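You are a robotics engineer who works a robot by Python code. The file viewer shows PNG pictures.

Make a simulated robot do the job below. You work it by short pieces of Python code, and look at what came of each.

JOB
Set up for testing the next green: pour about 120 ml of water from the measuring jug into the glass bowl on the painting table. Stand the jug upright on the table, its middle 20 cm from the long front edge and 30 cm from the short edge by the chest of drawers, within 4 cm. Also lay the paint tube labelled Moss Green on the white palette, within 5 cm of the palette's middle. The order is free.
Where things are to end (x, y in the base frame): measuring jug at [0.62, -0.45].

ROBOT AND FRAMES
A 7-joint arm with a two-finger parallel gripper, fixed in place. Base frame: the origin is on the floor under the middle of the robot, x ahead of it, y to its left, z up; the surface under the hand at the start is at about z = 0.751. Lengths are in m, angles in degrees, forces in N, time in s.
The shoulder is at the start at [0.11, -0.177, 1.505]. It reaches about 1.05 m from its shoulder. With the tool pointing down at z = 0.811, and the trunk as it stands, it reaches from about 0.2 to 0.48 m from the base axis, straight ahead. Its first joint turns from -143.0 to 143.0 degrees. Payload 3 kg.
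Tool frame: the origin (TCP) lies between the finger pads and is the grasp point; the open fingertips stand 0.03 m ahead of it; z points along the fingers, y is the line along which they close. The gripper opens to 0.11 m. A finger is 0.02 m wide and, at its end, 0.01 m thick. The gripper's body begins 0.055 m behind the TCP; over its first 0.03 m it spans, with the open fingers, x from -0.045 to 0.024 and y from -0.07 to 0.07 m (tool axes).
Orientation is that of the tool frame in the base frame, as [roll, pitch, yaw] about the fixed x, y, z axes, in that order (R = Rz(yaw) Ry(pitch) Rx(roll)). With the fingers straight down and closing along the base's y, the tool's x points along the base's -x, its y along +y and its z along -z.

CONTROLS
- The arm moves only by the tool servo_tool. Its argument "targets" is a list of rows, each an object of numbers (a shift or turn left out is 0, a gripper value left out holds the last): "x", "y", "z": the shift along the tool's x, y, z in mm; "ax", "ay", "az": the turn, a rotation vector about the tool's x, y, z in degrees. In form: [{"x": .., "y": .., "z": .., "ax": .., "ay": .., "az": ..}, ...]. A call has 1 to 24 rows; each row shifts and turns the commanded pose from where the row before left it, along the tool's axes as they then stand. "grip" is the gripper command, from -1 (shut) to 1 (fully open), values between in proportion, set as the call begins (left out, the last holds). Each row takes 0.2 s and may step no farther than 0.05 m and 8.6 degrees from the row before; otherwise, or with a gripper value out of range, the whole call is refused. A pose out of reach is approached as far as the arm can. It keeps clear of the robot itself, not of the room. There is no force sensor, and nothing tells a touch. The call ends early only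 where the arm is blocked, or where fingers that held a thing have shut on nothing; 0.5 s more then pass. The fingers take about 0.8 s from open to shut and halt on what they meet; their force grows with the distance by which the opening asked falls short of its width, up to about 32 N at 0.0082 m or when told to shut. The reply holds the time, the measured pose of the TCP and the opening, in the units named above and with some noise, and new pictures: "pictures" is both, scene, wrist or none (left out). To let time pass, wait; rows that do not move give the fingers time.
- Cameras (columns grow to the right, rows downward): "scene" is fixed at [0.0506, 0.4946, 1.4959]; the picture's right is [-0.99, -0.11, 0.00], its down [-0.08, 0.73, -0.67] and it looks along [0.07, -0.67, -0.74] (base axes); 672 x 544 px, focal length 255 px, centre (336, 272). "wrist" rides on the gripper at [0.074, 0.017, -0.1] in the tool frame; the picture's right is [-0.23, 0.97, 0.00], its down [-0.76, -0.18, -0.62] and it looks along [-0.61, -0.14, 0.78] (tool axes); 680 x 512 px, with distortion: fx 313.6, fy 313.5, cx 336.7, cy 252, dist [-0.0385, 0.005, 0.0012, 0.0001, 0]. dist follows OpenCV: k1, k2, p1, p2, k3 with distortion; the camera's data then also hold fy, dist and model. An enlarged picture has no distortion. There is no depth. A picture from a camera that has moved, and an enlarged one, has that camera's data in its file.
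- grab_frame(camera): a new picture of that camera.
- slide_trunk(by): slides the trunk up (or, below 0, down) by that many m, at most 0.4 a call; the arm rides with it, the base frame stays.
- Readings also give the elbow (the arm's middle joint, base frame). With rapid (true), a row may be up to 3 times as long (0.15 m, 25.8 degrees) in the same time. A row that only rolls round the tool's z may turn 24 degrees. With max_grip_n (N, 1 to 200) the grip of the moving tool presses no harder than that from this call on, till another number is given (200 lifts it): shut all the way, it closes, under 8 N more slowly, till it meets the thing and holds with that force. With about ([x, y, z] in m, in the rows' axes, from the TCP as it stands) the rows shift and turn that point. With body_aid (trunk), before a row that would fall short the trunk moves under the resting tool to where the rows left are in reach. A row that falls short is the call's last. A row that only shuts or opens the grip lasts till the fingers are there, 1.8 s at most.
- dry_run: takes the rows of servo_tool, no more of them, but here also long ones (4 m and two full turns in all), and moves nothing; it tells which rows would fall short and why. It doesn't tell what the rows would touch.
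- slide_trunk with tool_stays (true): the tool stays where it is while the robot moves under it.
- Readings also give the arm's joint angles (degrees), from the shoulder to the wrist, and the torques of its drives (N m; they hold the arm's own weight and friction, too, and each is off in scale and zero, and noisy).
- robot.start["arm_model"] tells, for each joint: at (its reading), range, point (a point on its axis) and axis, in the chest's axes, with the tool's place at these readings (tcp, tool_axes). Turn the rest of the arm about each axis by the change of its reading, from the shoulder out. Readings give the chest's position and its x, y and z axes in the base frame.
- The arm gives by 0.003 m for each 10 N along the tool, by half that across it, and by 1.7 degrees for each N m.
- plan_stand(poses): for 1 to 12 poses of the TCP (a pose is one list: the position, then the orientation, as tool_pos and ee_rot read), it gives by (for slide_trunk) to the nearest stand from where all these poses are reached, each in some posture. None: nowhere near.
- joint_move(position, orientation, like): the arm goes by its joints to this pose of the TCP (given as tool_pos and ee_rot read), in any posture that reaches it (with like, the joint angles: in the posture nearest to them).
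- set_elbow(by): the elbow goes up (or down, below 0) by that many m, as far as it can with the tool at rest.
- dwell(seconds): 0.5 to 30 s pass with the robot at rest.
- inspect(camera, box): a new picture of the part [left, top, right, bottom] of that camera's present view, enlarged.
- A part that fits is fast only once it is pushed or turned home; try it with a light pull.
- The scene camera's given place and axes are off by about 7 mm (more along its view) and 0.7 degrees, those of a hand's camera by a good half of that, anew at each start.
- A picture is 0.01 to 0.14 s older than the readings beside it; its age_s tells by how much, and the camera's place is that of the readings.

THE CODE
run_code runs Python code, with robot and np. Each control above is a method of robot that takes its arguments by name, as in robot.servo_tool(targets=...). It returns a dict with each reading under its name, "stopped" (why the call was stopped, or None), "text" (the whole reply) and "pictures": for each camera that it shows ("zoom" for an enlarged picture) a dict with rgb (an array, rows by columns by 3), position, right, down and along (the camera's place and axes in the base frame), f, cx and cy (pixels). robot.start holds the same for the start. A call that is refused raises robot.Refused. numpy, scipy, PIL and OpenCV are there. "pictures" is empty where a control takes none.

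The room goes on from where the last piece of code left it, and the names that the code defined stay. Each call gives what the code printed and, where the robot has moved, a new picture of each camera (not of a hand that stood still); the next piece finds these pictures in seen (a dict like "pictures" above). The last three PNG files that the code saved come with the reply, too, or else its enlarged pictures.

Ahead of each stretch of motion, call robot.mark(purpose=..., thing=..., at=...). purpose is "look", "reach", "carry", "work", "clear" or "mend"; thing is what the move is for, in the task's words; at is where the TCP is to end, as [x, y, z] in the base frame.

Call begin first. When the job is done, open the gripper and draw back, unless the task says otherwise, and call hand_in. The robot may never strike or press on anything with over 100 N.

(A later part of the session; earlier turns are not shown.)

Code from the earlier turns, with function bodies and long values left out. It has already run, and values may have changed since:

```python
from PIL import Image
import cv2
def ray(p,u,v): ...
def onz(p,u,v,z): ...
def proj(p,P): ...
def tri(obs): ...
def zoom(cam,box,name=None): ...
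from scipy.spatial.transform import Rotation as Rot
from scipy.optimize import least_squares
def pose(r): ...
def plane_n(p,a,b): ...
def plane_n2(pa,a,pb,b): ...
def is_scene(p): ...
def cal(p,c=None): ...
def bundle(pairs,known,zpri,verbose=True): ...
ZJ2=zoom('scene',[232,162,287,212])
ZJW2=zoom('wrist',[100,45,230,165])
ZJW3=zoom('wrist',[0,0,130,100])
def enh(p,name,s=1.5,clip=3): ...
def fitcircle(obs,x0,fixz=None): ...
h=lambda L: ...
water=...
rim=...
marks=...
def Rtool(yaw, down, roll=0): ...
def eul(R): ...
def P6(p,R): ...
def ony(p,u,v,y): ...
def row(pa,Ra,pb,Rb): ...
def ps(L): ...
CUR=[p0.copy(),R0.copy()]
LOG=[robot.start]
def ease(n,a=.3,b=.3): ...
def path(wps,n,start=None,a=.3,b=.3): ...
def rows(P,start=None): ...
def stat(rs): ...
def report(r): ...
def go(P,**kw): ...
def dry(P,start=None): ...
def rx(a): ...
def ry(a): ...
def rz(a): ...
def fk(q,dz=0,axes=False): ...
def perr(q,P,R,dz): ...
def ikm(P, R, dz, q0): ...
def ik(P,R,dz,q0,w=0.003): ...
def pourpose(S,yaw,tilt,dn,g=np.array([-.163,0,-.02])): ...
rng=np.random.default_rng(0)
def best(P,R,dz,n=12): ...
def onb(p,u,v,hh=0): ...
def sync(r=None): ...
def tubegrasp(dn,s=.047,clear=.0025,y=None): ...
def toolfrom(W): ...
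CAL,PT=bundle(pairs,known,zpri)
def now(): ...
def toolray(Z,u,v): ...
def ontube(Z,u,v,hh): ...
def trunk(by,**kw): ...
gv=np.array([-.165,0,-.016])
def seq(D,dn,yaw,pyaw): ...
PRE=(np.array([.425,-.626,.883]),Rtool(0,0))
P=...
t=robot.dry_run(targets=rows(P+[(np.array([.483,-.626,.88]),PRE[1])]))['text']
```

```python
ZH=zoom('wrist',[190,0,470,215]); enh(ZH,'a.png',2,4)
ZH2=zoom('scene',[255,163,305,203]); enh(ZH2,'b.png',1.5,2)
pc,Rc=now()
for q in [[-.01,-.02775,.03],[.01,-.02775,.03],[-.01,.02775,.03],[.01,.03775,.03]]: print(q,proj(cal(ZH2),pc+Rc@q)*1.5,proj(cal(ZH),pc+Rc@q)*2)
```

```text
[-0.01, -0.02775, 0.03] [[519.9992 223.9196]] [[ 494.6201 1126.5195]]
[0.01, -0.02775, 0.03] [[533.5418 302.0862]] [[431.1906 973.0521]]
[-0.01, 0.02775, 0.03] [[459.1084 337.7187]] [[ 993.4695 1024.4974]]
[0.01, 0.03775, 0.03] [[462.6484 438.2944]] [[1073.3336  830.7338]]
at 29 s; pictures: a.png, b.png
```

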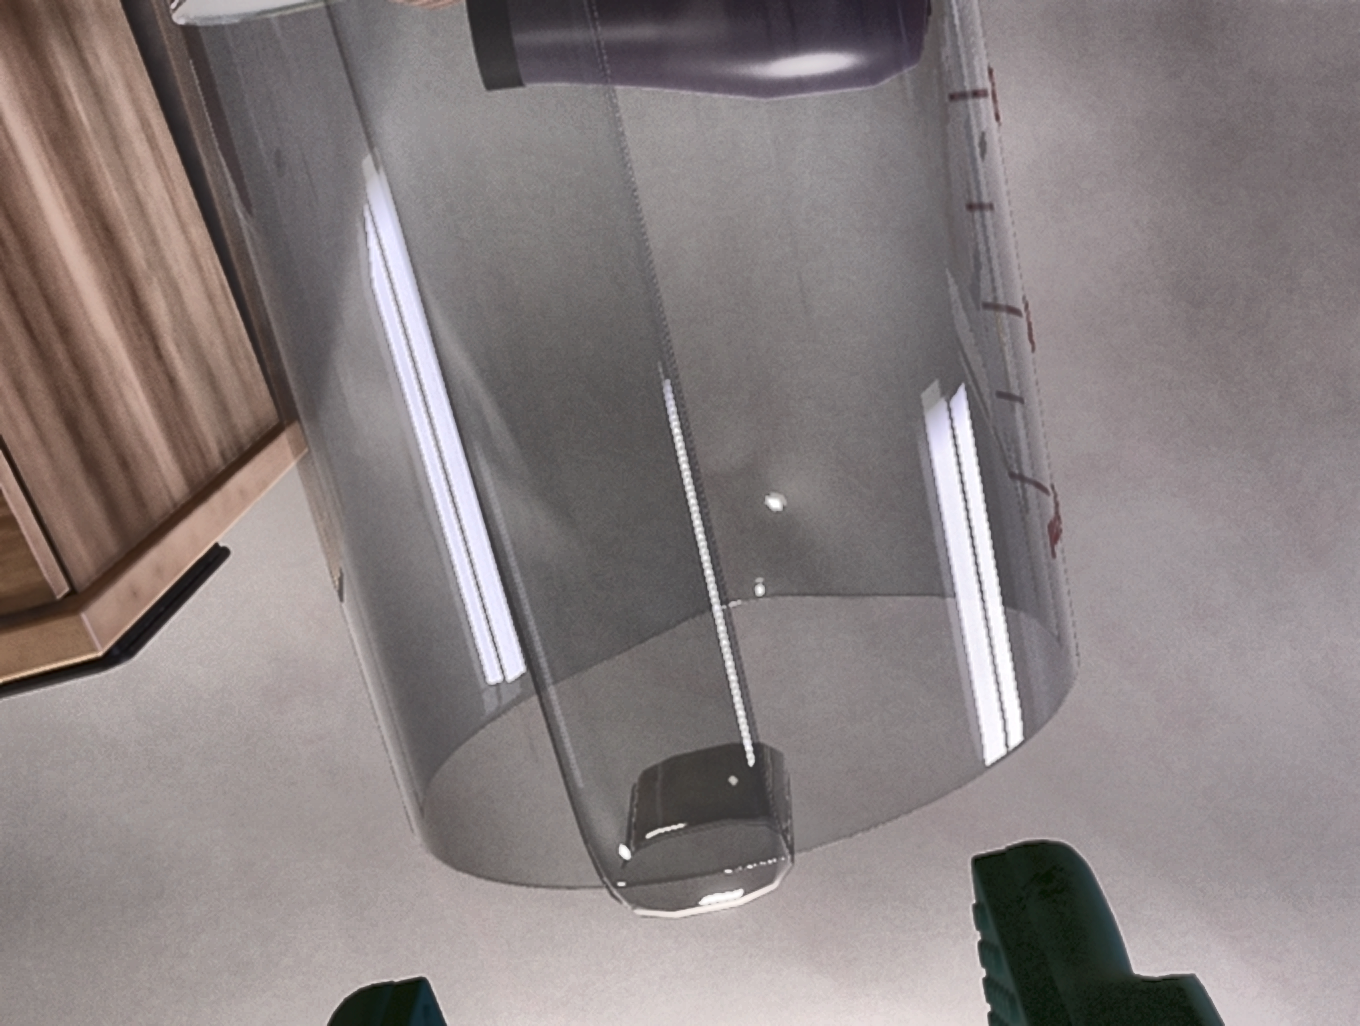

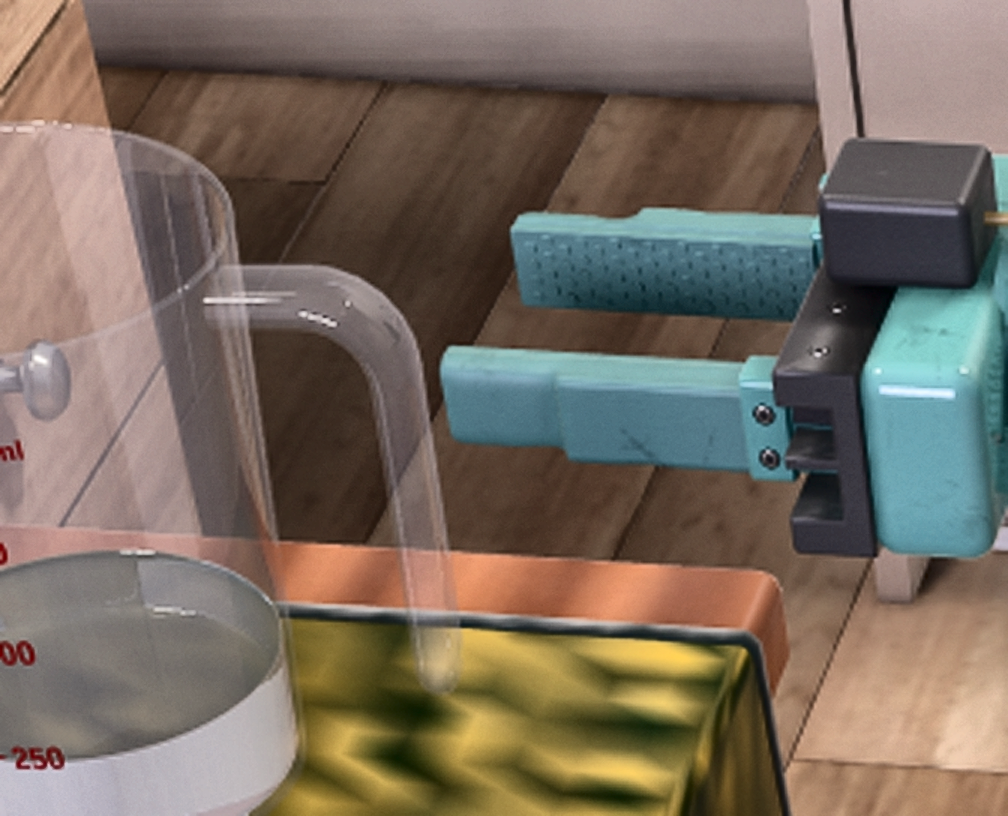

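```python
def onx(p,u,v,x):
    o,d=ray(p,u,v); return o+d*(x-o[0])/d[0]
q=cal(ZH)
for (u,v),x in zip(h([(330,0),(595,0),(525,650),(728,610),(597,870),(793,850),(636,778),(784,752),(735,602)]),[.482,.482,.48,.48,.485,.485,.52,.52,.647]): print(u,v,onx(q,u,v,x))
rim2=rim+[(ZH,h([(420,830),(445,865),(520,886),(850,840),(950,790),(1040,725),(1076,675),(440,775),(500,715),(1030,620)]))]
print(fitcircle(rim2,[.57,-.62,.9,.06])); print(fitcircle(rim2[-1:],[.57,-.62,.9,.06],.895))
for u,v in [(230,265),(310,265),(230,325),(300,330),(345,345),(368,385),(380,290),(415,345),(236,240)]: print(ony(cal(ZH2),u/1.5,v/1.5,-.6265))
for k,uv in {'1000a':(1010,475),'750a':(983,305),'500a':(950,97)}.items():
    a,b=marks[k]; P,e=tri([(cal(ZJ2),*h([a])[0]),(cal(ZJW2),*h([b])[0])]); print(k,P,onx(q,*h([uv])[0],P[0]))
```

```text
164.75 -0.25 [ 0.482  -0.6419  0.7938]
297.25 -0.25 [ 0.482  -0.6202  0.799 ]
262.25 324.75 [ 0.48   -0.6425  0.8484]
363.75 304.75 [ 0.48   -0.6206  0.8495]
298.25 434.75 [ 0.485  -0.6432  0.8768]
396.25 424.75 [ 0.485  -0.6196  0.8799]
317.75 388.75 [ 0.52   -0.6405  0.8803]
391.75 375.75 [ 0.52   -0.6193  0.8816]
367.25 300.75 [ 0.647  -0.627   0.8964]
(array([ 0.5754, -0.6268,  0.8951,  0.0579]), np.float64(0.0037484011810941867))
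(array([ 0.5722, -0.6288,  0.9003,  0.0575]), np.float64(0.001063069080855017))
[ 0.5165 -0.6265  0.8918]
[ 0.4966 -0.6265  0.8929]
[ 0.5197 -0.6265  0.8764]
[ 0.5025 -0.6265  0.8761]
[ 0.492  -0.6265  0.8728]
[ 0.4882 -0.6265  0.8627]
[ 0.4806 -0.6265  0.8875]
[ 0.4745 -0.6265  0.8738]
[ 0.5136 -0.6265  0.8982]
1000a [ 0.5976 -0.5716  0.8716] [ 0.5976 -0.5735  0.873 ]
750a [ 0.5972 -0.573   0.8454] [ 0.5972 -0.575   0.8465]
500a [ 0.5969 -0.5753  0.8168] [ 0.5969 -0.5767  0.8184]
at 29 s; pictures: none, as the robot has not moved
```

```python
for u,v in h([(200,25),(250,20),(310,8)]):
    o,d=ray(q,u,v); c=np.array([.576,-.629])
    ts=np.roots([d[:2]@d[:2],2*d[:2]@(o[:2]-c),(o[:2]-c)@(o[:2]-c)-.0508**2]); print([o+d*t for t in ts])
GJ=(CUR[0]+[.057,-.001,-.001],Rtool(1,0))
r=go(path([GJ],6,a=.3,b=.6))
ZH3=zoom('scene',[235,160,300,212],'a.png')
```

```text
[array([ 0.5834, -0.6793,  0.7851]), array([ 0.5454, -0.6695,  0.7879])]
[array([ 0.5968, -0.6753,  0.7852]), array([ 0.5371, -0.6617,  0.7895])]
[array([ 0.608 , -0.6685,  0.7853]), array([ 0.5315, -0.6535,  0.7905])]
t 30.6 stopped None pos [ 0.4857 -0.6294  0.8809] err mm [ 3.7 -2.4 -1.1] rot err [ 0.1521 -0.1299  0.4   ] gap 0.0555
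 q [66.6, 9.7, 6.0, 9.5, 106.0, -26.3, -112.4] tq [-0.01, 14.06, 0.34, 3.57, 2.11, -0.38, 0.13] elbow [0.1629, -0.4481, 0.9571] chest [0.0011, -0.0033, 1.3813]
at 31 s; pictures: scene, wrist, a.png
```

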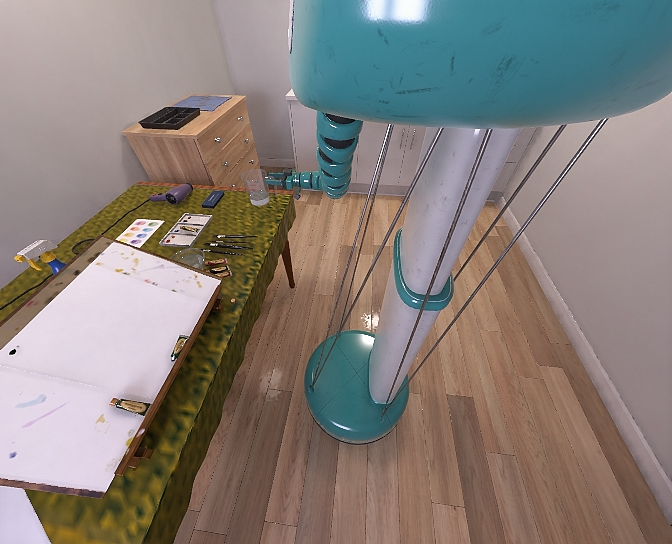

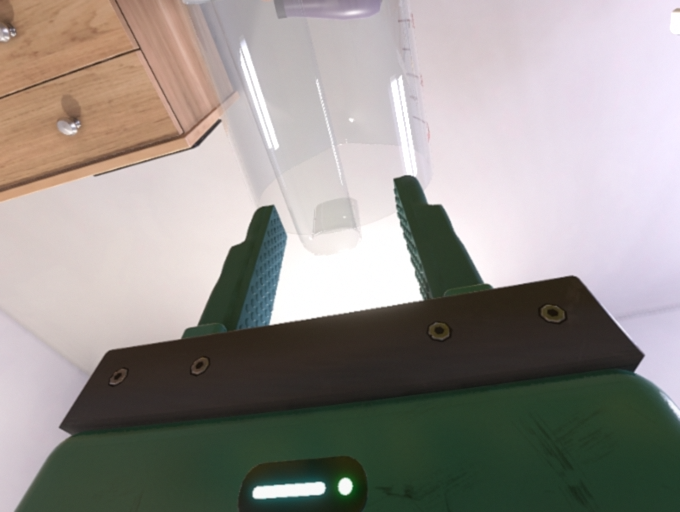

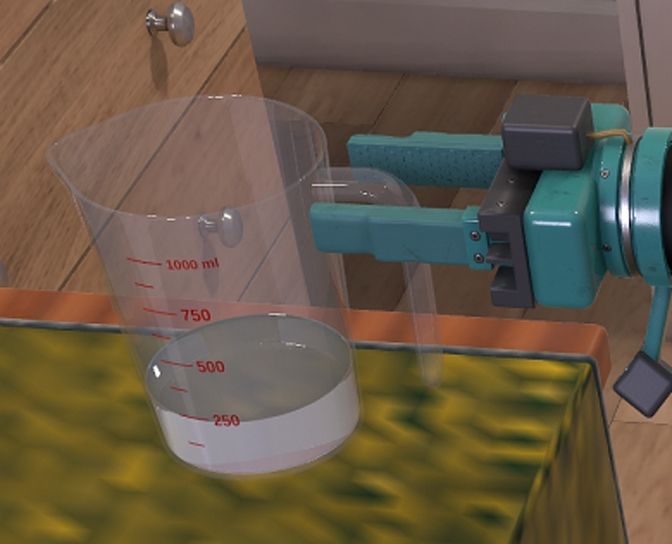

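```python
r=go([GJ],grip=-1)
ZK0=zoom('wrist',[160,0,480,260]); enh(ZK0,'a.png',2,4)
ZK0s=zoom('scene',[232,162,287,212],'b.png')
print(now()[0])
```

```text
t 31.7 stopped None pos [ 0.4867 -0.629   0.8815] err mm [ 4.7 -2.  -0.5] rot err [ 0.2662 -0.1383  0.3   ] gap 0.0219
 q [66.5, 9.8, 6.0, 9.5, 105.9, -26.4, -112.3] tq [0.77, 12.22, 1.95, 3.49, 1.86, 1.47, 0.06] elbow [0.1634, -0.45, 0.9603] chest [0.0011, -0.0032, 1.3813]
[ 0.4833 -0.6292  0.8809]
at 32 s; pictures: scene, wrist, a.png, b.png
```

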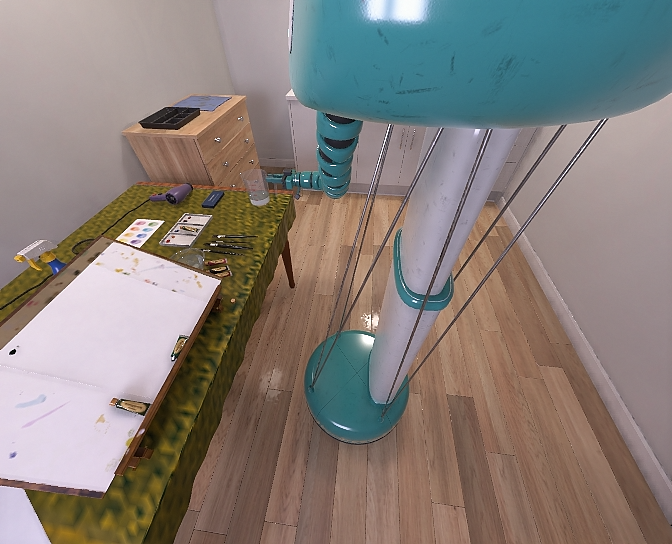

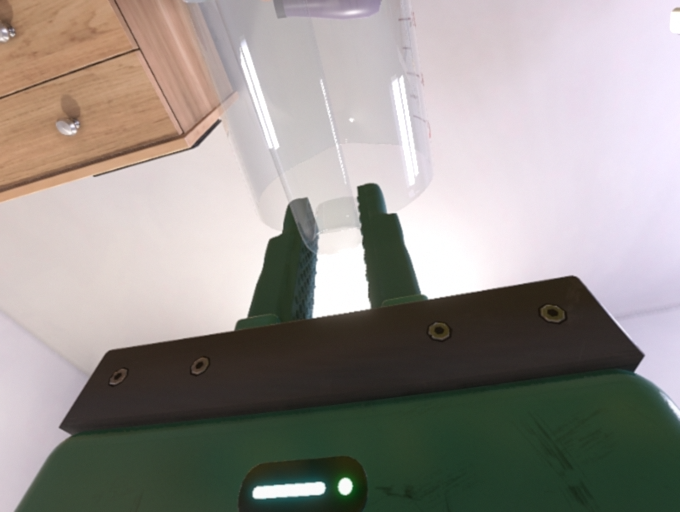

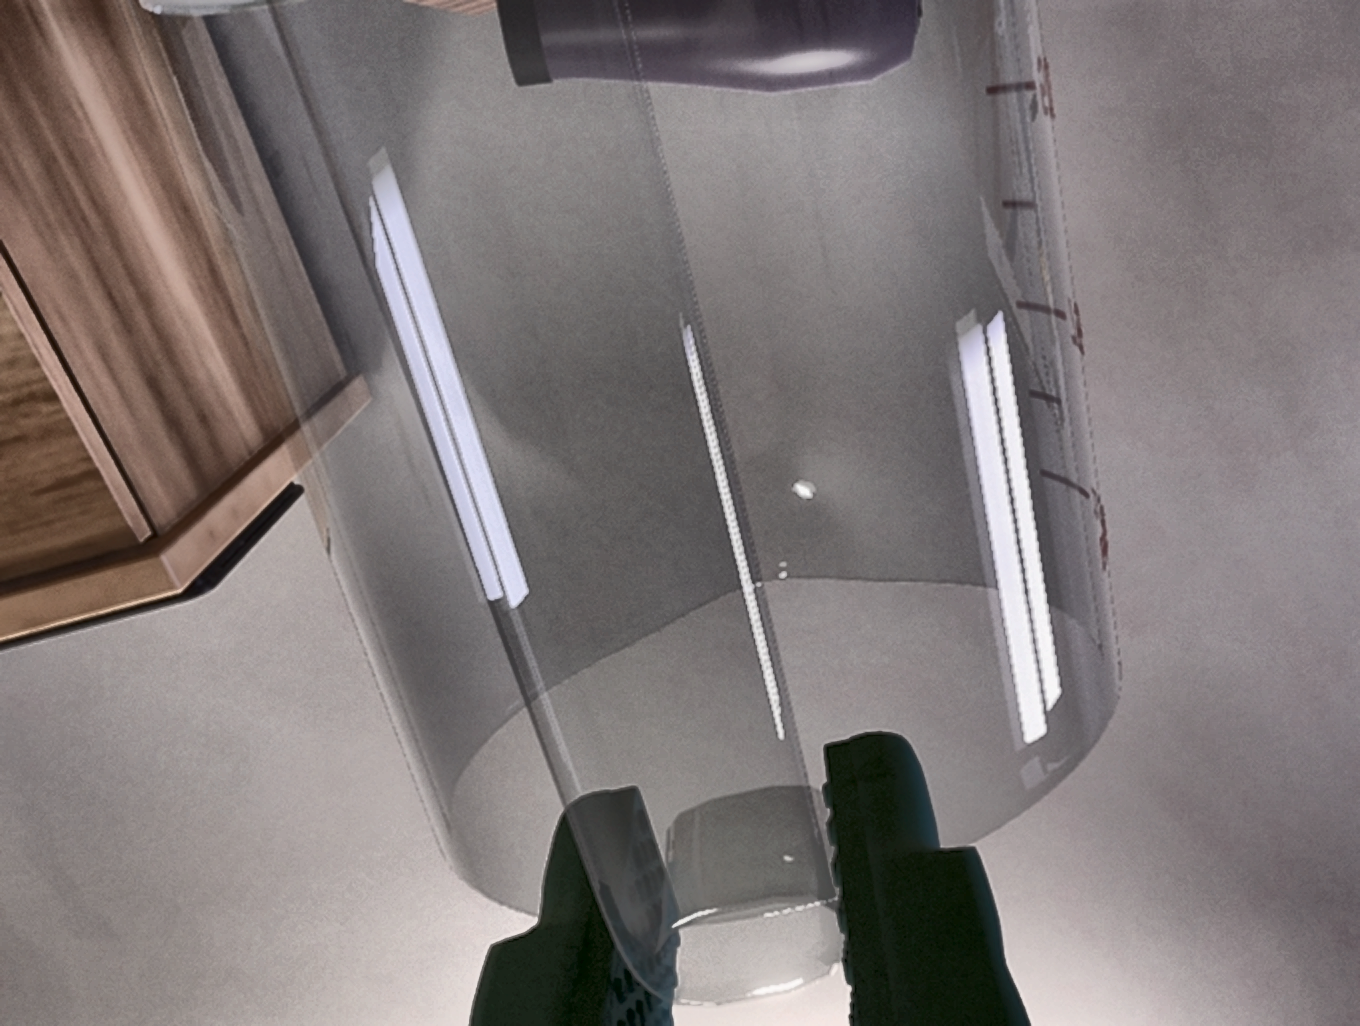

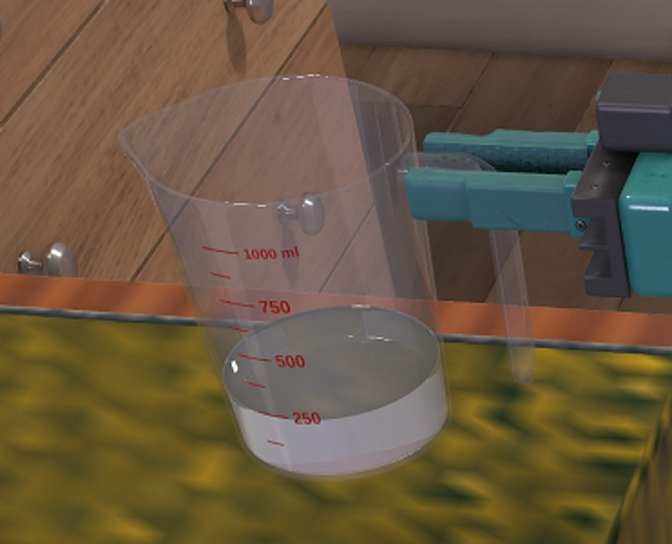

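```python
robot.mark(purpose='carry',thing='measuring jug',at=[.58,-.21,.99])
r=trunk(.07)
ZK1=zoom('wrist',[160,0,480,260]); enh(ZK1,'a.png',2,4)
ZK1s=zoom('scene',[228,148,288,200],'b.png')
print(now()[0])
```

```text
t 34.1 stopped None pos [ 0.4834 -0.6295  0.9178] err mm [  1.4  -2.5 -34.2] rot err [ 0.0596 -0.0803  0.3   ] gap 0.0219
 q [30.8, 6.9, 23.8, 7.9, 143.4, -25.1, -111.6] tq [-0.93, 18.35, 7.35, 7.55, 3.33, -2.66, 0.12] elbow [0.1516, -0.4494, 0.9913] chest [-0.0006, -0.0047, 1.3774]
[ 0.4827 -0.6298  0.9185]
at 35 s; pictures: scene, wrist, a.png, b.png
```

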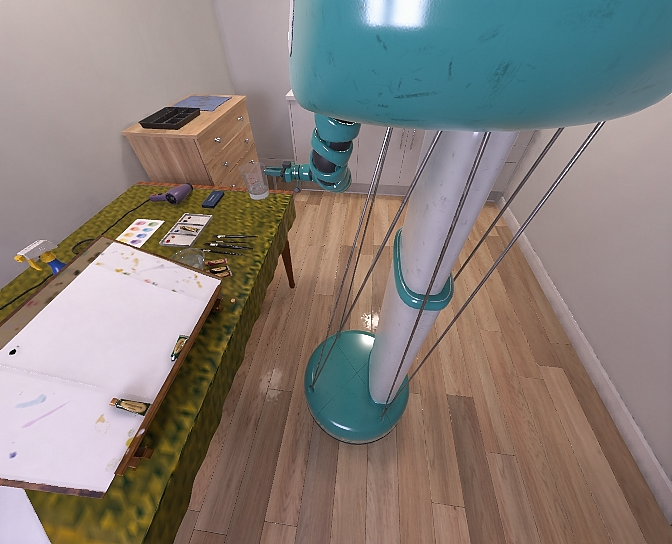

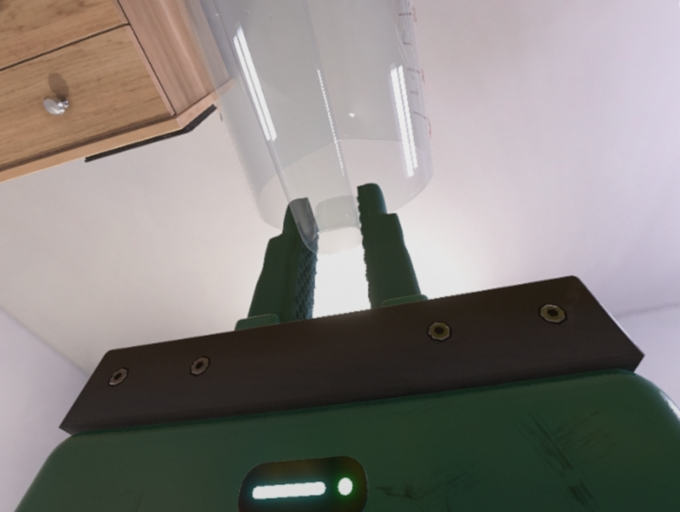

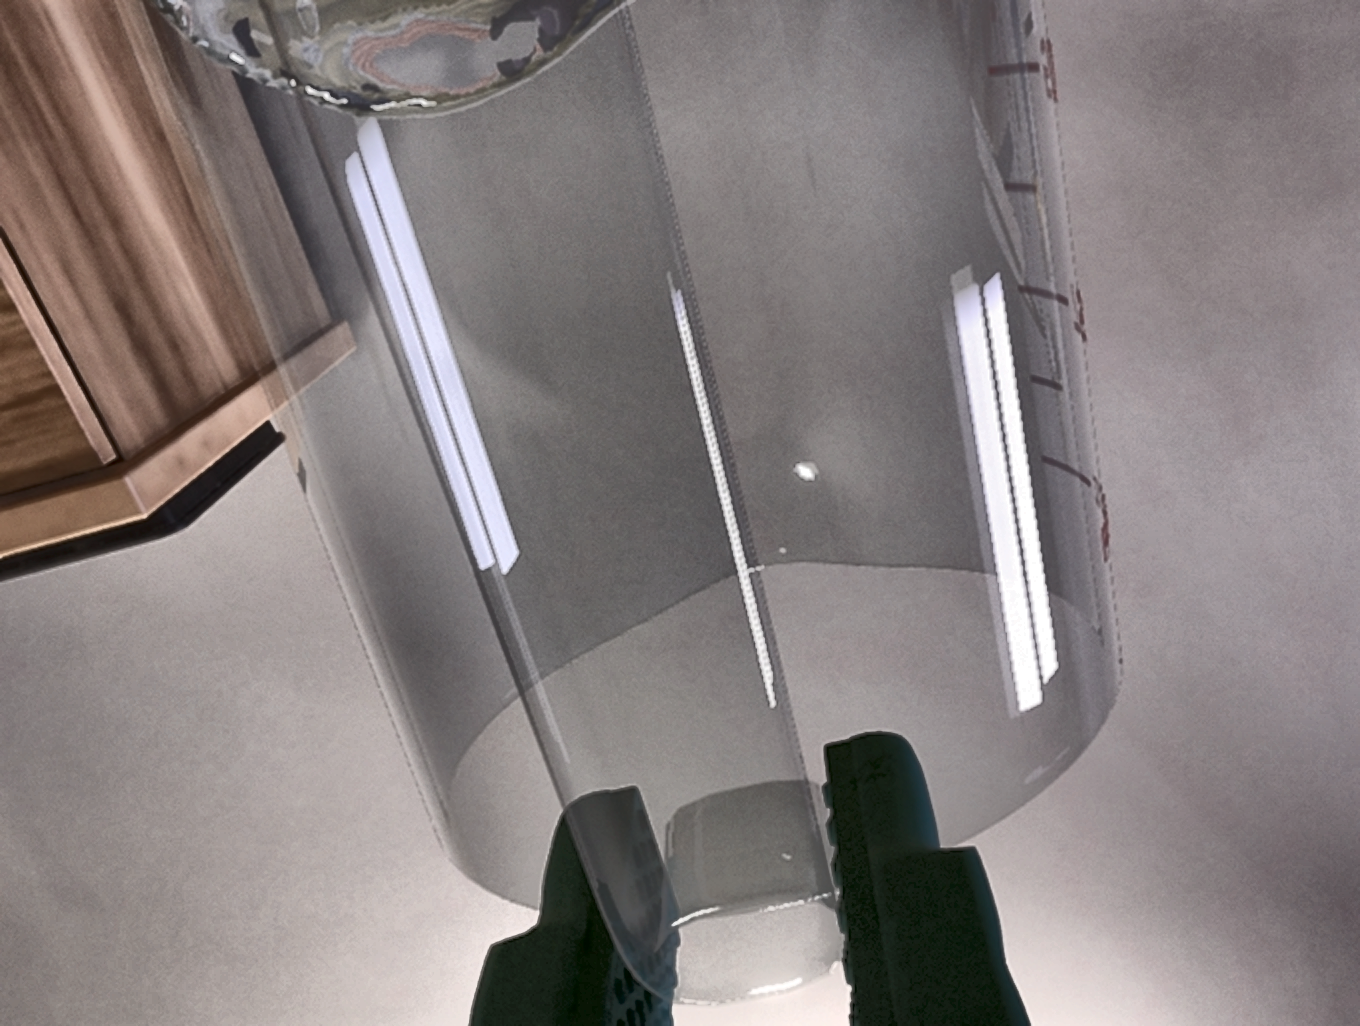

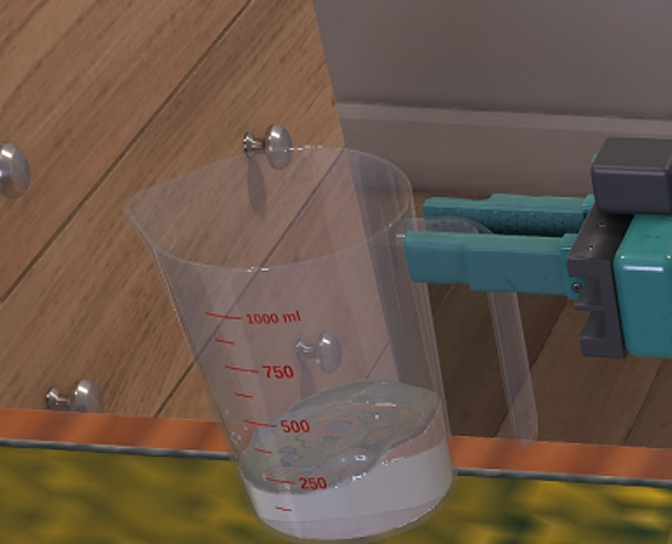

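```python
print(LOG[-1]['text']); print(LOG[-2]['text']); print(LOG[-5]['text'])
```

```text
time_s: 34.1
tool_pos: [0.4834, -0.6295, 0.9178]
ee_rot: [35.4, 89.9, 36.7]
finger_gap: 0.0219
joint angles: [30.8, 6.9, 23.8, 7.9, 143.4, -25.1, -111.6]
joint torques: [-0.93, 18.35, 7.35, 7.55, 3.33, -2.66, 0.12]
elbow: [0.1516, -0.4494, 0.9913]
out of reach, approached as far as the arm can: row 1
trunk travel left (down, up): [-0.769, 0.121]
chest position: [-0.0006, -0.0047, 1.3774]
chest axes: [[1.0, -0.0001, -0.0006], [0.0001, 1.0, 0.003], [0.0006, -0.003, 1.0]]
time_s: 31.7
tool_pos: [0.4867, -0.629, 0.8815]
ee_rot: [61.4, 89.7, 62.7]
finger_gap: 0.0219
joint angles: [66.5, 9.8, 6.0, 9.5, 105.9, -26.4, -112.3]
joint torques: [0.77, 12.22, 1.95, 3.49, 1.86, 1.47, 0.06]
elbow: [0.1634, -0.45, 0.9603]
joints allow a turn about the tool's z of: [330.0, -60.0]
trunk travel left (down, up): [-0.772, 0.118]
chest position: [0.0011, -0.0032, 1.3813]
chest axes: [[1.0, 0.0001, -0.0007], [0.0, 1.0, 0.0026], [0.0007, -0.0026, 1.0]]
time_s: 24.2
tool_pos: [0.8183, -0.3489, 0.8842]
ee_rot: [179.8, 20.7, -179.9]
finger_gap: 0.0374
joint angles: [-6.7, 24.1, 14.6, 1.2, 18.0, -20.1, -26.4]
joint torques: [0.06, 19.15, 1.58, 3.33, 0.43, 0.45, 0.03]
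elbow: [0.5395, -0.272, 1.1733]
trunk travel left (down, up): [-0.772, 0.118]
chest position: [0.0035, -0.0015, 1.3788]
chest axes: [[1.0, 0.0001, -0.0025], [-0.0001, 1.0, 0.0019], [0.0025, -0.0019, 1.0]]
at 35 s; pictures: none, as the robot has not moved
```

```python
JC=np.array([.577,-.627,.75]); JR=rz(np.radians(1.5))
JM={}
for k,(a,b) in marks.items():
    P,e=tri([(cal(ZJ2),*h([a])[0]),(cal(ZJW2),*h([b])[0])]); JM[k]=JR.T@(P-JC)
zs={int(k[:-1]):(JM[k][2]+JM[k[:-1]+'b'][2])/2 for k in JM if k.endswith('a')}; print(zs)
def Vup(z,x):
    hh=z-x[0]; r1=x[1]+x[2]*hh; return np.pi*hh*(x[1]**2+x[1]*r1+r1**2)/3*1e6
s=least_squares(lambda x:[Vup(z,x)-v for v,z in zs.items()],[.005,.05,.05]); JX=s.x; print(JX,s.fun)
print({k:round(np.hypot(*v[:2]),4) for k,v in JM.items()})
ZR=.1455
g=np.arange(-.075,.075,.001)+.0005
X,Y,Z=np.meshgrid(g,g,np.arange(JX[0]+.0005,ZR,.001),indexing='ij')
X=X+rng.uniform(-.0005,.0005,X.shape);Y=Y+rng.uniform(-.0005,.0005,X.shape);Z=Z+rng.uniform(-.0005,.0005,X.shape)
def rin(z): return JX[1]+JX[2]*(z-JX[0])
m=np.hypot(X,Y)<rin(Z); VOX=np.stack([X[m],Y[m],Z[m]],1)
def Vhold(t,lip):
    n=np.array([-np.sin(np.radians(t)),0,np.cos(np.radians(t))]); return (VOX@n<np.array(lip)@n).sum()/1000
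for t in range(58,78,1): print(t,round(Vhold(t,[.069,0,ZR])),round(Vhold(t,[rin(.118),0,.118])),round(Vhold(t,[rin(ZR),0,ZR])))
CUR[0]=np.array([.482,-.627,.9185])
gv=np.array([-.164,0,-.011]); YAW=45
SP=np.array([.681,-.105,0])-.02*np.array([np.cos(np.radians(YAW)),np.sin(np.radians(YAW)),0])
def pp(t,z=None,back=0):
    z=np.interp(t,[0,25,45,55,62,70,80],[.96,.93,.885,.865,.852,.845,.842]) if z is None else z
    return pourpose(SP+[0,0,z]-back*np.array([np.cos(np.radians(YAW)),np.sin(np.radians(YAW)),0]),YAW,t,0,gv)
W=[(np.array([.495,-.52,.945]),Rtool(12,0)),(np.array([.52,-.36,.965]),Rtool(32,6)),pp(25,back=.02),pp(50)]
dry(W+[pp(60),pp(70),pp(76),pp(55),pp(25,back=.02),(np.array([.53,-.38,.94]),Rtool(28,0)),(np.array([.528,-.475,.88]),Rtool(15,-1.5))])
dry(path(W,24))
```

```text
{1000: np.float64(0.12167573950127464), 875: np.float64(0.10868989599109952), 750: np.float64(0.09549049707901608), 500: np.float64(0.0671430699218622), 375: np.float64(0.05202925351044607), 250: np.float64(0.03672460884866574), 125: np.float64(0.020860346510975847)}
[0.004  0.0482 0.0637] [-0.6419 -0.3109  1.7672  0.4422 -1.6494 -0.5677  0.9604]
{'1000a': np.float64(0.0591), '1000b': np.float64(0.0592), '875a': np.float64(0.0583), '875b': np.float64(0.0586), '750a': np.float64(0.0576), '750b': np.float64(0.0575), '500a': np.float64(0.0554), '500b': np.float64(0.0557), '375a': np.float64(0.0545), '375b': np.float64(0.0547), '250a': np.float64(0.0536), '250b': np.float64(0.0538), '125a': np.float64(0.0527), '125b': np.float64(0.0528)}
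58 300 264 433
59 279 250 411
60 258 235 388
61 238 222 367
62 218 208 345
63 199 195 324
64 181 182 304
65 163 169 284
66 146 157 264
67 130 146 245
68 115 134 226
69 100 123 208
70 86 113 190
71 73 102 173
72 61 92 157
73 50 83 141
74 40 74 125
75 30 65 111
76 22 57 97
77 15 49 83
(np.float64(163.2), np.float64(30.2)) every row is in reach
(np.float64(28.2), np.float64(5.3)) every row is in reach
at 36 s; pictures: scene, wrist
```

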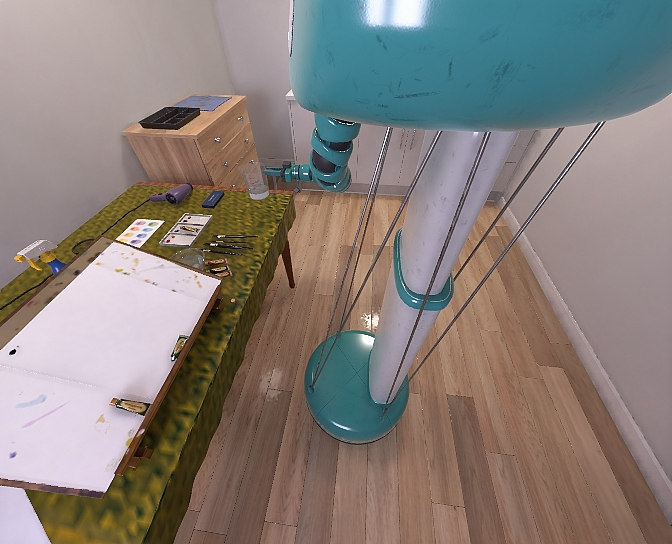

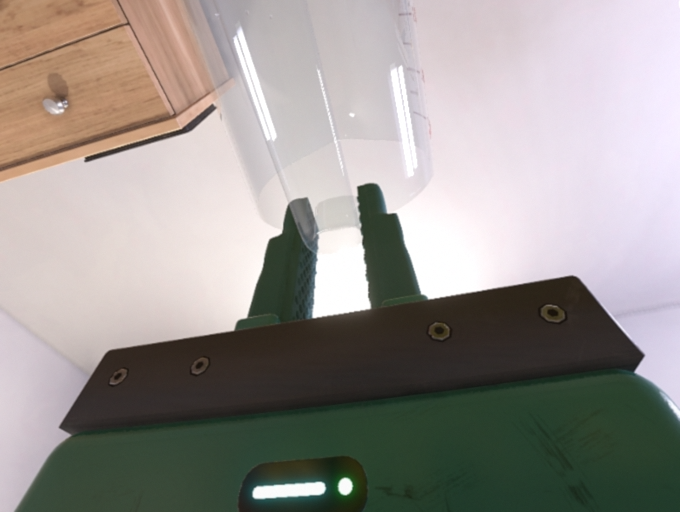

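```python
ZK2=zoom('wrist',[160,0,480,260])
def redc(Z,box):
    im=Z['rgb'][box[1]:box[3],box[0]:box[2]].astype(float); w=im[...,0]-im[...,1]; w=np.clip(w-np.median(w)-8,0,None)
    yy,xx=np.mgrid[box[1]:box[3],box[0]:box[2]]; return round((w*xx).sum()/w.sum(),1),round((w*yy).sum()/w.sum(),1)
print([redc(Z,(485,15,518,65)) for Z in (ZK0,ZK1,ZK2)])
P=path([(np.array([.497,-.52,.948]),Rtool(12,0)),(np.array([.525,-.37,.968]),Rtool(32,6)),pp(30,back=.005)],21,a=.35,b=.4)
t=robot.dry_run(targets=rows(P))['text']; print(stat(rows(P)),t)
if t.startswith('every') and abs(redc(ZK2,(485,15,518,65))[1]-redc(ZK1,(485,15,518,65))[1])<3:
    robot.mark(purpose='carry',thing='measuring jug',at=P[-1][0].tolist())
    r=go(P)
    ZK3=zoom('wrist',[160,0,480,260]); enh(ZK3,'a.png',2,4); print(redc(ZK3,(485,10,518,65)))
    ZK3s=zoom('scene',[160,180,270,290]); enh(ZK3s,'b.png',1.5,1.5)
    print(now()[0])
```

```text
[(np.float64(505.2), np.float64(43.2)), (np.float64(501.7), np.float64(34.2)), (np.float64(505.7), np.float64(33.2))]
(np.float64(28.3), np.float64(4.3)) every row is in reach
t 41.2 stopped None pos [ 0.5605 -0.2293  0.992 ] err mm [ 1.4958 -2.3042  0.7763] rot err [ 0.0001 -0.1413 -0.1733] gap 0.0219
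 q [23.9, 1.8, 29.9, 29.8, 106.2, -21.2, -45.4] tq [0.81, 15.99, -0.01, 3.47, 2.04, 3.11, 0.01] elbow [0.2046, -0.4012, 1.064] chest [0.0014, -0.004, 1.3781]
(np.float64(509.8), np.float64(18.2))
[ 0.5582 -0.2293  0.9927]
at 41 s; pictures: scene, wrist, a.png, b.png
```

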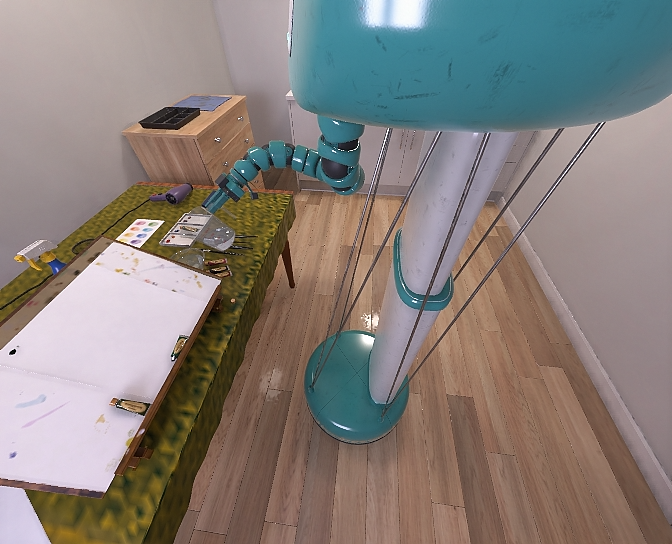

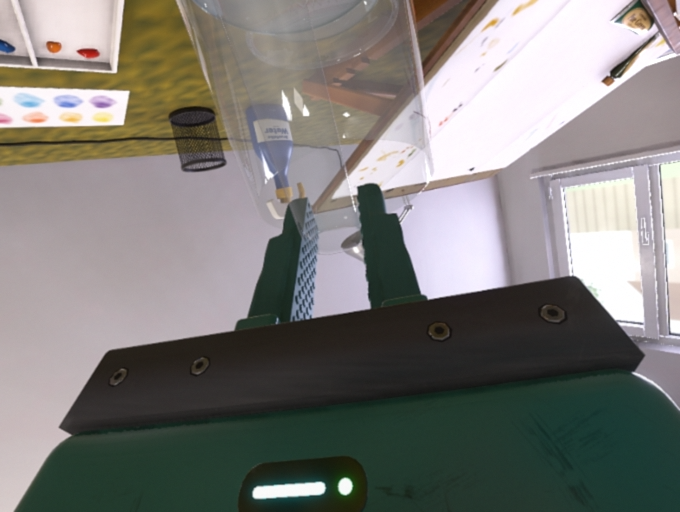

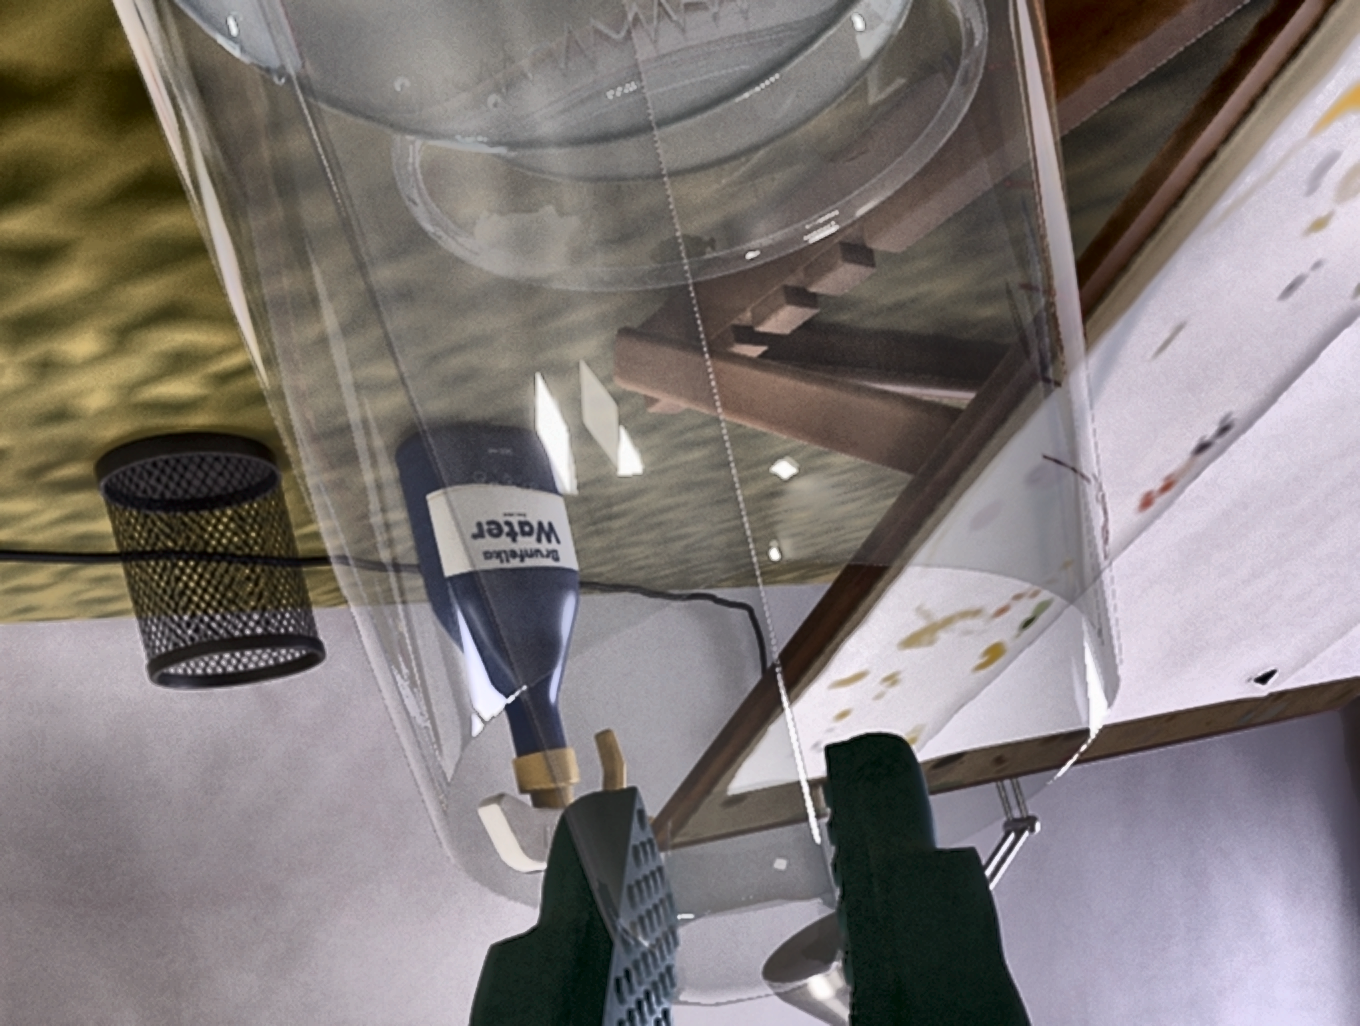

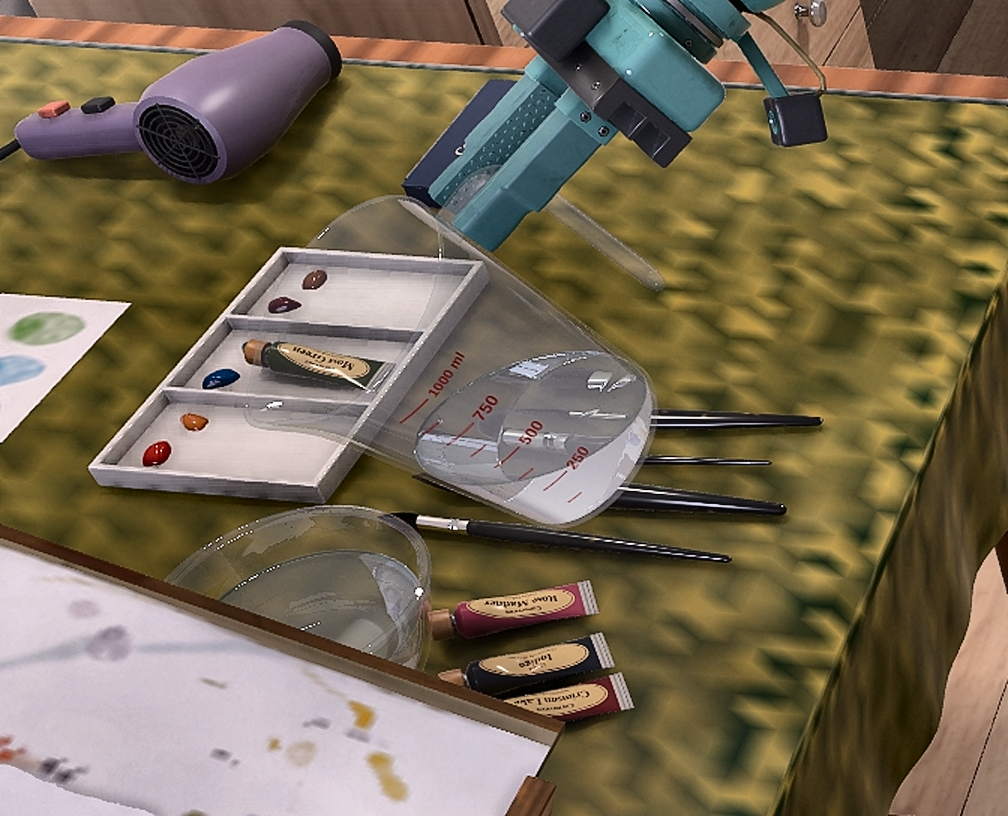

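```python
pg,Rg=np.array([.4845,-.6282,.8805]),Rtool(1.2,0)
piv=pg+Rg@[-.002,0,.015]; Rs=JR@ry(np.radians(1.7))@JR.T
TJR=Rg.T@Rs@JR; TJp=Rg.T@(piv+Rs@(JC-piv)-pg)
def jug(p,R): return p+R@TJp,R@TJR
th=np.linspace(0,2*np.pi,121)
def circ(r,z): return np.stack([r*np.cos(th),r*np.sin(th),np.full_like(th,z)],1)
def waterline(Rj,V):
    n=Rj[2]; s=np.partition(VOX@n,int(V*1000))[int(V*1000)]
    c=np.cos(th)*n[0]+np.sin(th)*n[1]
    z=(s-c*(JX[1]-JX[2]*JX[0]))/(n[2]+c*JX[2]); k=(z>JX[0])&(z<ZR)
    return np.stack([rin(z)*np.cos(th),rin(z)*np.sin(th),z],1)[k],s
def overlay(Z,pj,Rj,Vs,name,s=1.5):
    im=np.ascontiguousarray(enh(Z,name,s,1.5)); q=cal(Z)
    def dots(P,col):
        for u,v in proj(q,P@Rj.T+pj): cv2.circle(im,(int(round((u+.5)*s-.5)),int(round((v+.5)*s-.5))),1,col,-1)
    dots(circ(.058,ZR),(0,255,255));dots(circ(JX[1],JX[0]),(0,255,255));dots(np.array(list(JM.values())+[[.07,0,ZR]]),(0,255,0))
    for V,col in zip(Vs,[(255,0,255),(255,255,0),(0,0,255)]): dots(waterline(Rj,V)[0],col)
    Image.fromarray(im).save(name)
pj,Rj=jug(*now()); print('spout',pj+Rj@[.07,0,ZR])
ZK4s=zoom('scene',[178,203,243,256]); overlay(ZK4s,pj,Rj,[228],'a.png',2)
surf=np.concatenate([circ(rin(z)+.003,z) for z in np.linspace(0,ZR,30)]+[np.array([[.058+.013*k,0,.118+.0275*k] for k in np.linspace(0,1,8)])])
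brim=circ(.067,.819)+[.681,-.1045,0]
for t in [30,35,40,45,50,55,60,65,70,75]:
    pj_,Rj_=jug(*pp(t)); Wp=surf@Rj_.T+pj_
    print(t,'spout',(pj_+Rj_@[.07,0,ZR]).round(3),'minz',Wp[:,2].min().round(3),'maxy',Wp[:,1].max().round(3),'bowl',np.linalg.norm(Wp[:,None]-brim[None],axis=2).min().round(3))
```

```text
spout [ 0.6621 -0.1261  0.9206]
30 spout [ 0.666 -0.12   0.919] minz 0.805 maxy -0.107 bowl 0.031
35 spout [ 0.666 -0.12   0.908] minz 0.803 maxy -0.106 bowl 0.033
40 spout [ 0.666 -0.12   0.897] minz 0.801 maxy -0.104 bowl 0.033
45 spout [ 0.666 -0.12   0.886] minz 0.8 maxy -0.103 bowl 0.032
50 spout [ 0.666 -0.12   0.876] minz 0.8 maxy -0.101 bowl 0.03
55 spout [ 0.666 -0.12   0.866] minz 0.802 maxy -0.099 bowl 0.028
60 spout [ 0.666 -0.12   0.857] minz 0.804 maxy -0.097 bowl 0.025
65 spout [ 0.667 -0.12   0.85 ] minz 0.81 maxy -0.094 bowl 0.024
70 spout [ 0.667 -0.12   0.846] minz 0.818 maxy -0.091 bowl 0.024
75 spout [ 0.667 -0.12   0.845] minz 0.83 maxy -0.088 bowl 0.027
at 41 s; pictures: a.png
```

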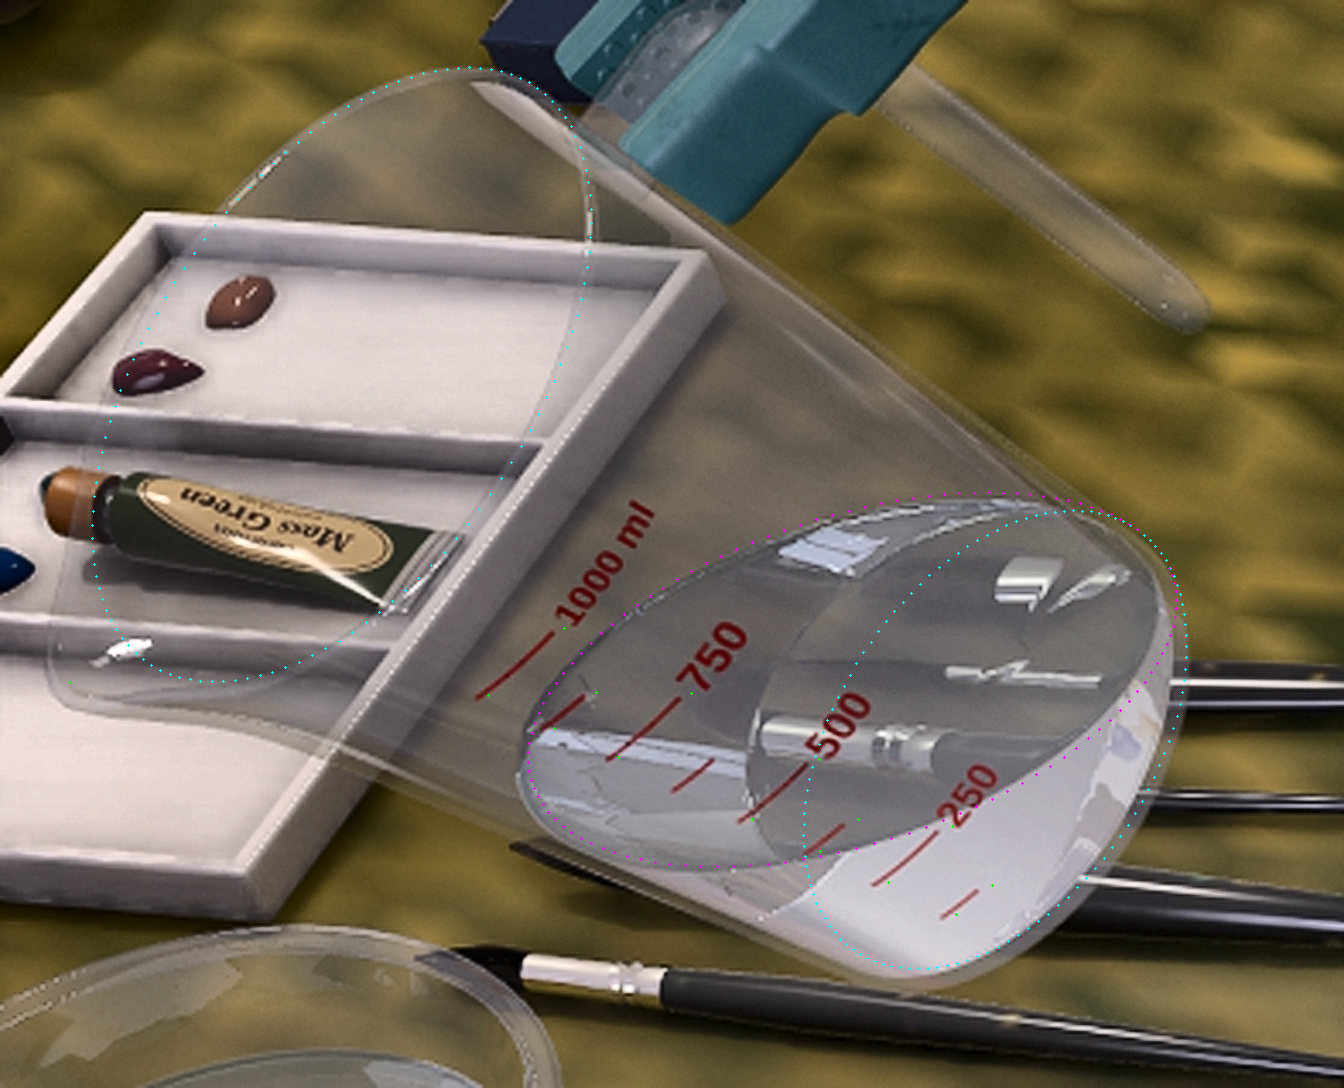

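```python
def wl_dense(Rj,s):
    t_=np.linspace(0,2*np.pi,1441); n=Rj[2]; c=np.cos(t_)*n[0]+np.sin(t_)*n[1]
    z=(s-c*(JX[1]-JX[2]*JX[0]))/(n[2]+c*JX[2]); k=(z>JX[0])&(z<ZR)
    L=np.stack([rin(z)*np.cos(t_),rin(z)*np.sin(t_),z],1)[k]
    y=np.linspace(-JX[1],JX[1],400); x=(s-n[2]*JX[0]-n[1]*y)/n[0]; k=np.hypot(x,y)<JX[1]
    return np.concatenate([L,np.stack([x,y,np.full_like(x,JX[0])],1)[k]])
def measure(Z,pj,Rj,mk,wl):
    q=cal(Z); ks=list(mk); uv=np.array(h([mk[k] for k in ks])); M=np.array([JM[k] for k in ks])
    def res(x):
        R=Rot.from_rotvec(x[3:]).as_matrix()@Rj
        return np.concatenate([(proj(q,M@R.T+pj+x[:3])-uv).ravel()/1.5,x[:3]/.002,x[3:]/np.radians(.4)])
    x=least_squares(res,np.zeros(6),x_scale=.01).x; R=Rot.from_rotvec(x[3:]).as_matrix()@Rj; p=pj+x[:3]
    w=np.array(h(wl)); d=VOX@R[2]; ds=np.sort(d); Vs=np.arange(40,300,1)
    D=np.array([np.linalg.norm(proj(q,wl_dense(R,ds[V*1000])@R.T+p)[:,None]-w[None],axis=2).min(0) for V in Vs])
    V=Vs[(D**2).sum(1).argmin()]
    print('shift',x[:3]*1000,np.degrees(x[3:]),'tilt',np.degrees(np.arccos(R[2,2])).round(2),'V',V,'each',Vs[D.argmin(0)])
    return p,R,V
measure(ZK4s,pj,Rj,{'1000a':(476,700),'1000b':(553,633),'750a':(607,761),'750b':(680,699),'500a':(739,822),'500b':(807,763),'250a':(873,886),'250b':(937,832),'125a':(942,918),'125b':(978,891)},
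 [(516,775),(540,695),(650,603),(780,540),(900,507),(980,497),(1160,610),(1120,690),(1040,760),(880,838),(700,868),(570,840)])
measure(ZJ2,JC,JR,{k:v[0] for k,v in marks.items()},[(470,805),(540,830),(660,836),(780,810),(850,770),(850,650),(780,617),(720,611),(600,627),(500,672)])
P=[pp(30+27*s,back=.005*(1-s)) for s in ease(16,.3,.6)]
t=robot.dry_run(targets=rows(P))['text']; print(stat(rows(P)),t)
if t.startswith('every'):
    robot.mark(purpose='work',thing='pour water from the measuring jug into the glass bowl',at=pp(67)[0].tolist())
    r=go(P); TILT=57
    ZK5=zoom('wrist',[160,0,480,260]); enh(ZK5,'a.png',2,2)
    pj,Rj=jug(*now()); print('spout',pj+Rj@[.07,0,ZR])
    ZK5s=zoom('scene',[175,212,250,273]); overlay(ZK5s,pj,Rj,[228],'b.png',2)
```

```text
shift [ 2.3008  1.005  -0.2898] [-0.0174 -0.3202  0.0025] tilt 31.41 V 226 each [230 225 211 211 214 224 234 135  65 237 236 208]
shift [-0.0117  0.0201  0.0106] [-0.04    0.0656  0.0131] tilt 0.08 V 223 each [124 225 231 224 218 215 226 225 224 227]
(np.float64(5.1), np.float64(2.5)) every row is in reach
t 44.9 stopped None pos [ 0.5969 -0.1923  0.9941] err mm [-0.2752 -3.4752  1.2633] rot err [-0.201   0.0815  0.2457] gap 0.0219
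 q [8.0, 6.8, 29.8, 30.3, 85.5, -30.6, -17.7] tq [0.2, 14.8, 1.86, 1.57, 0.5, 2.67, 0.05] elbow [0.3202, -0.3741, 1.1164] chest [0.0026, -0.003, 1.3777]
spout [ 0.666  -0.1221  0.8631]
at 46 s; pictures: scene, wrist, a.png, b.png
```

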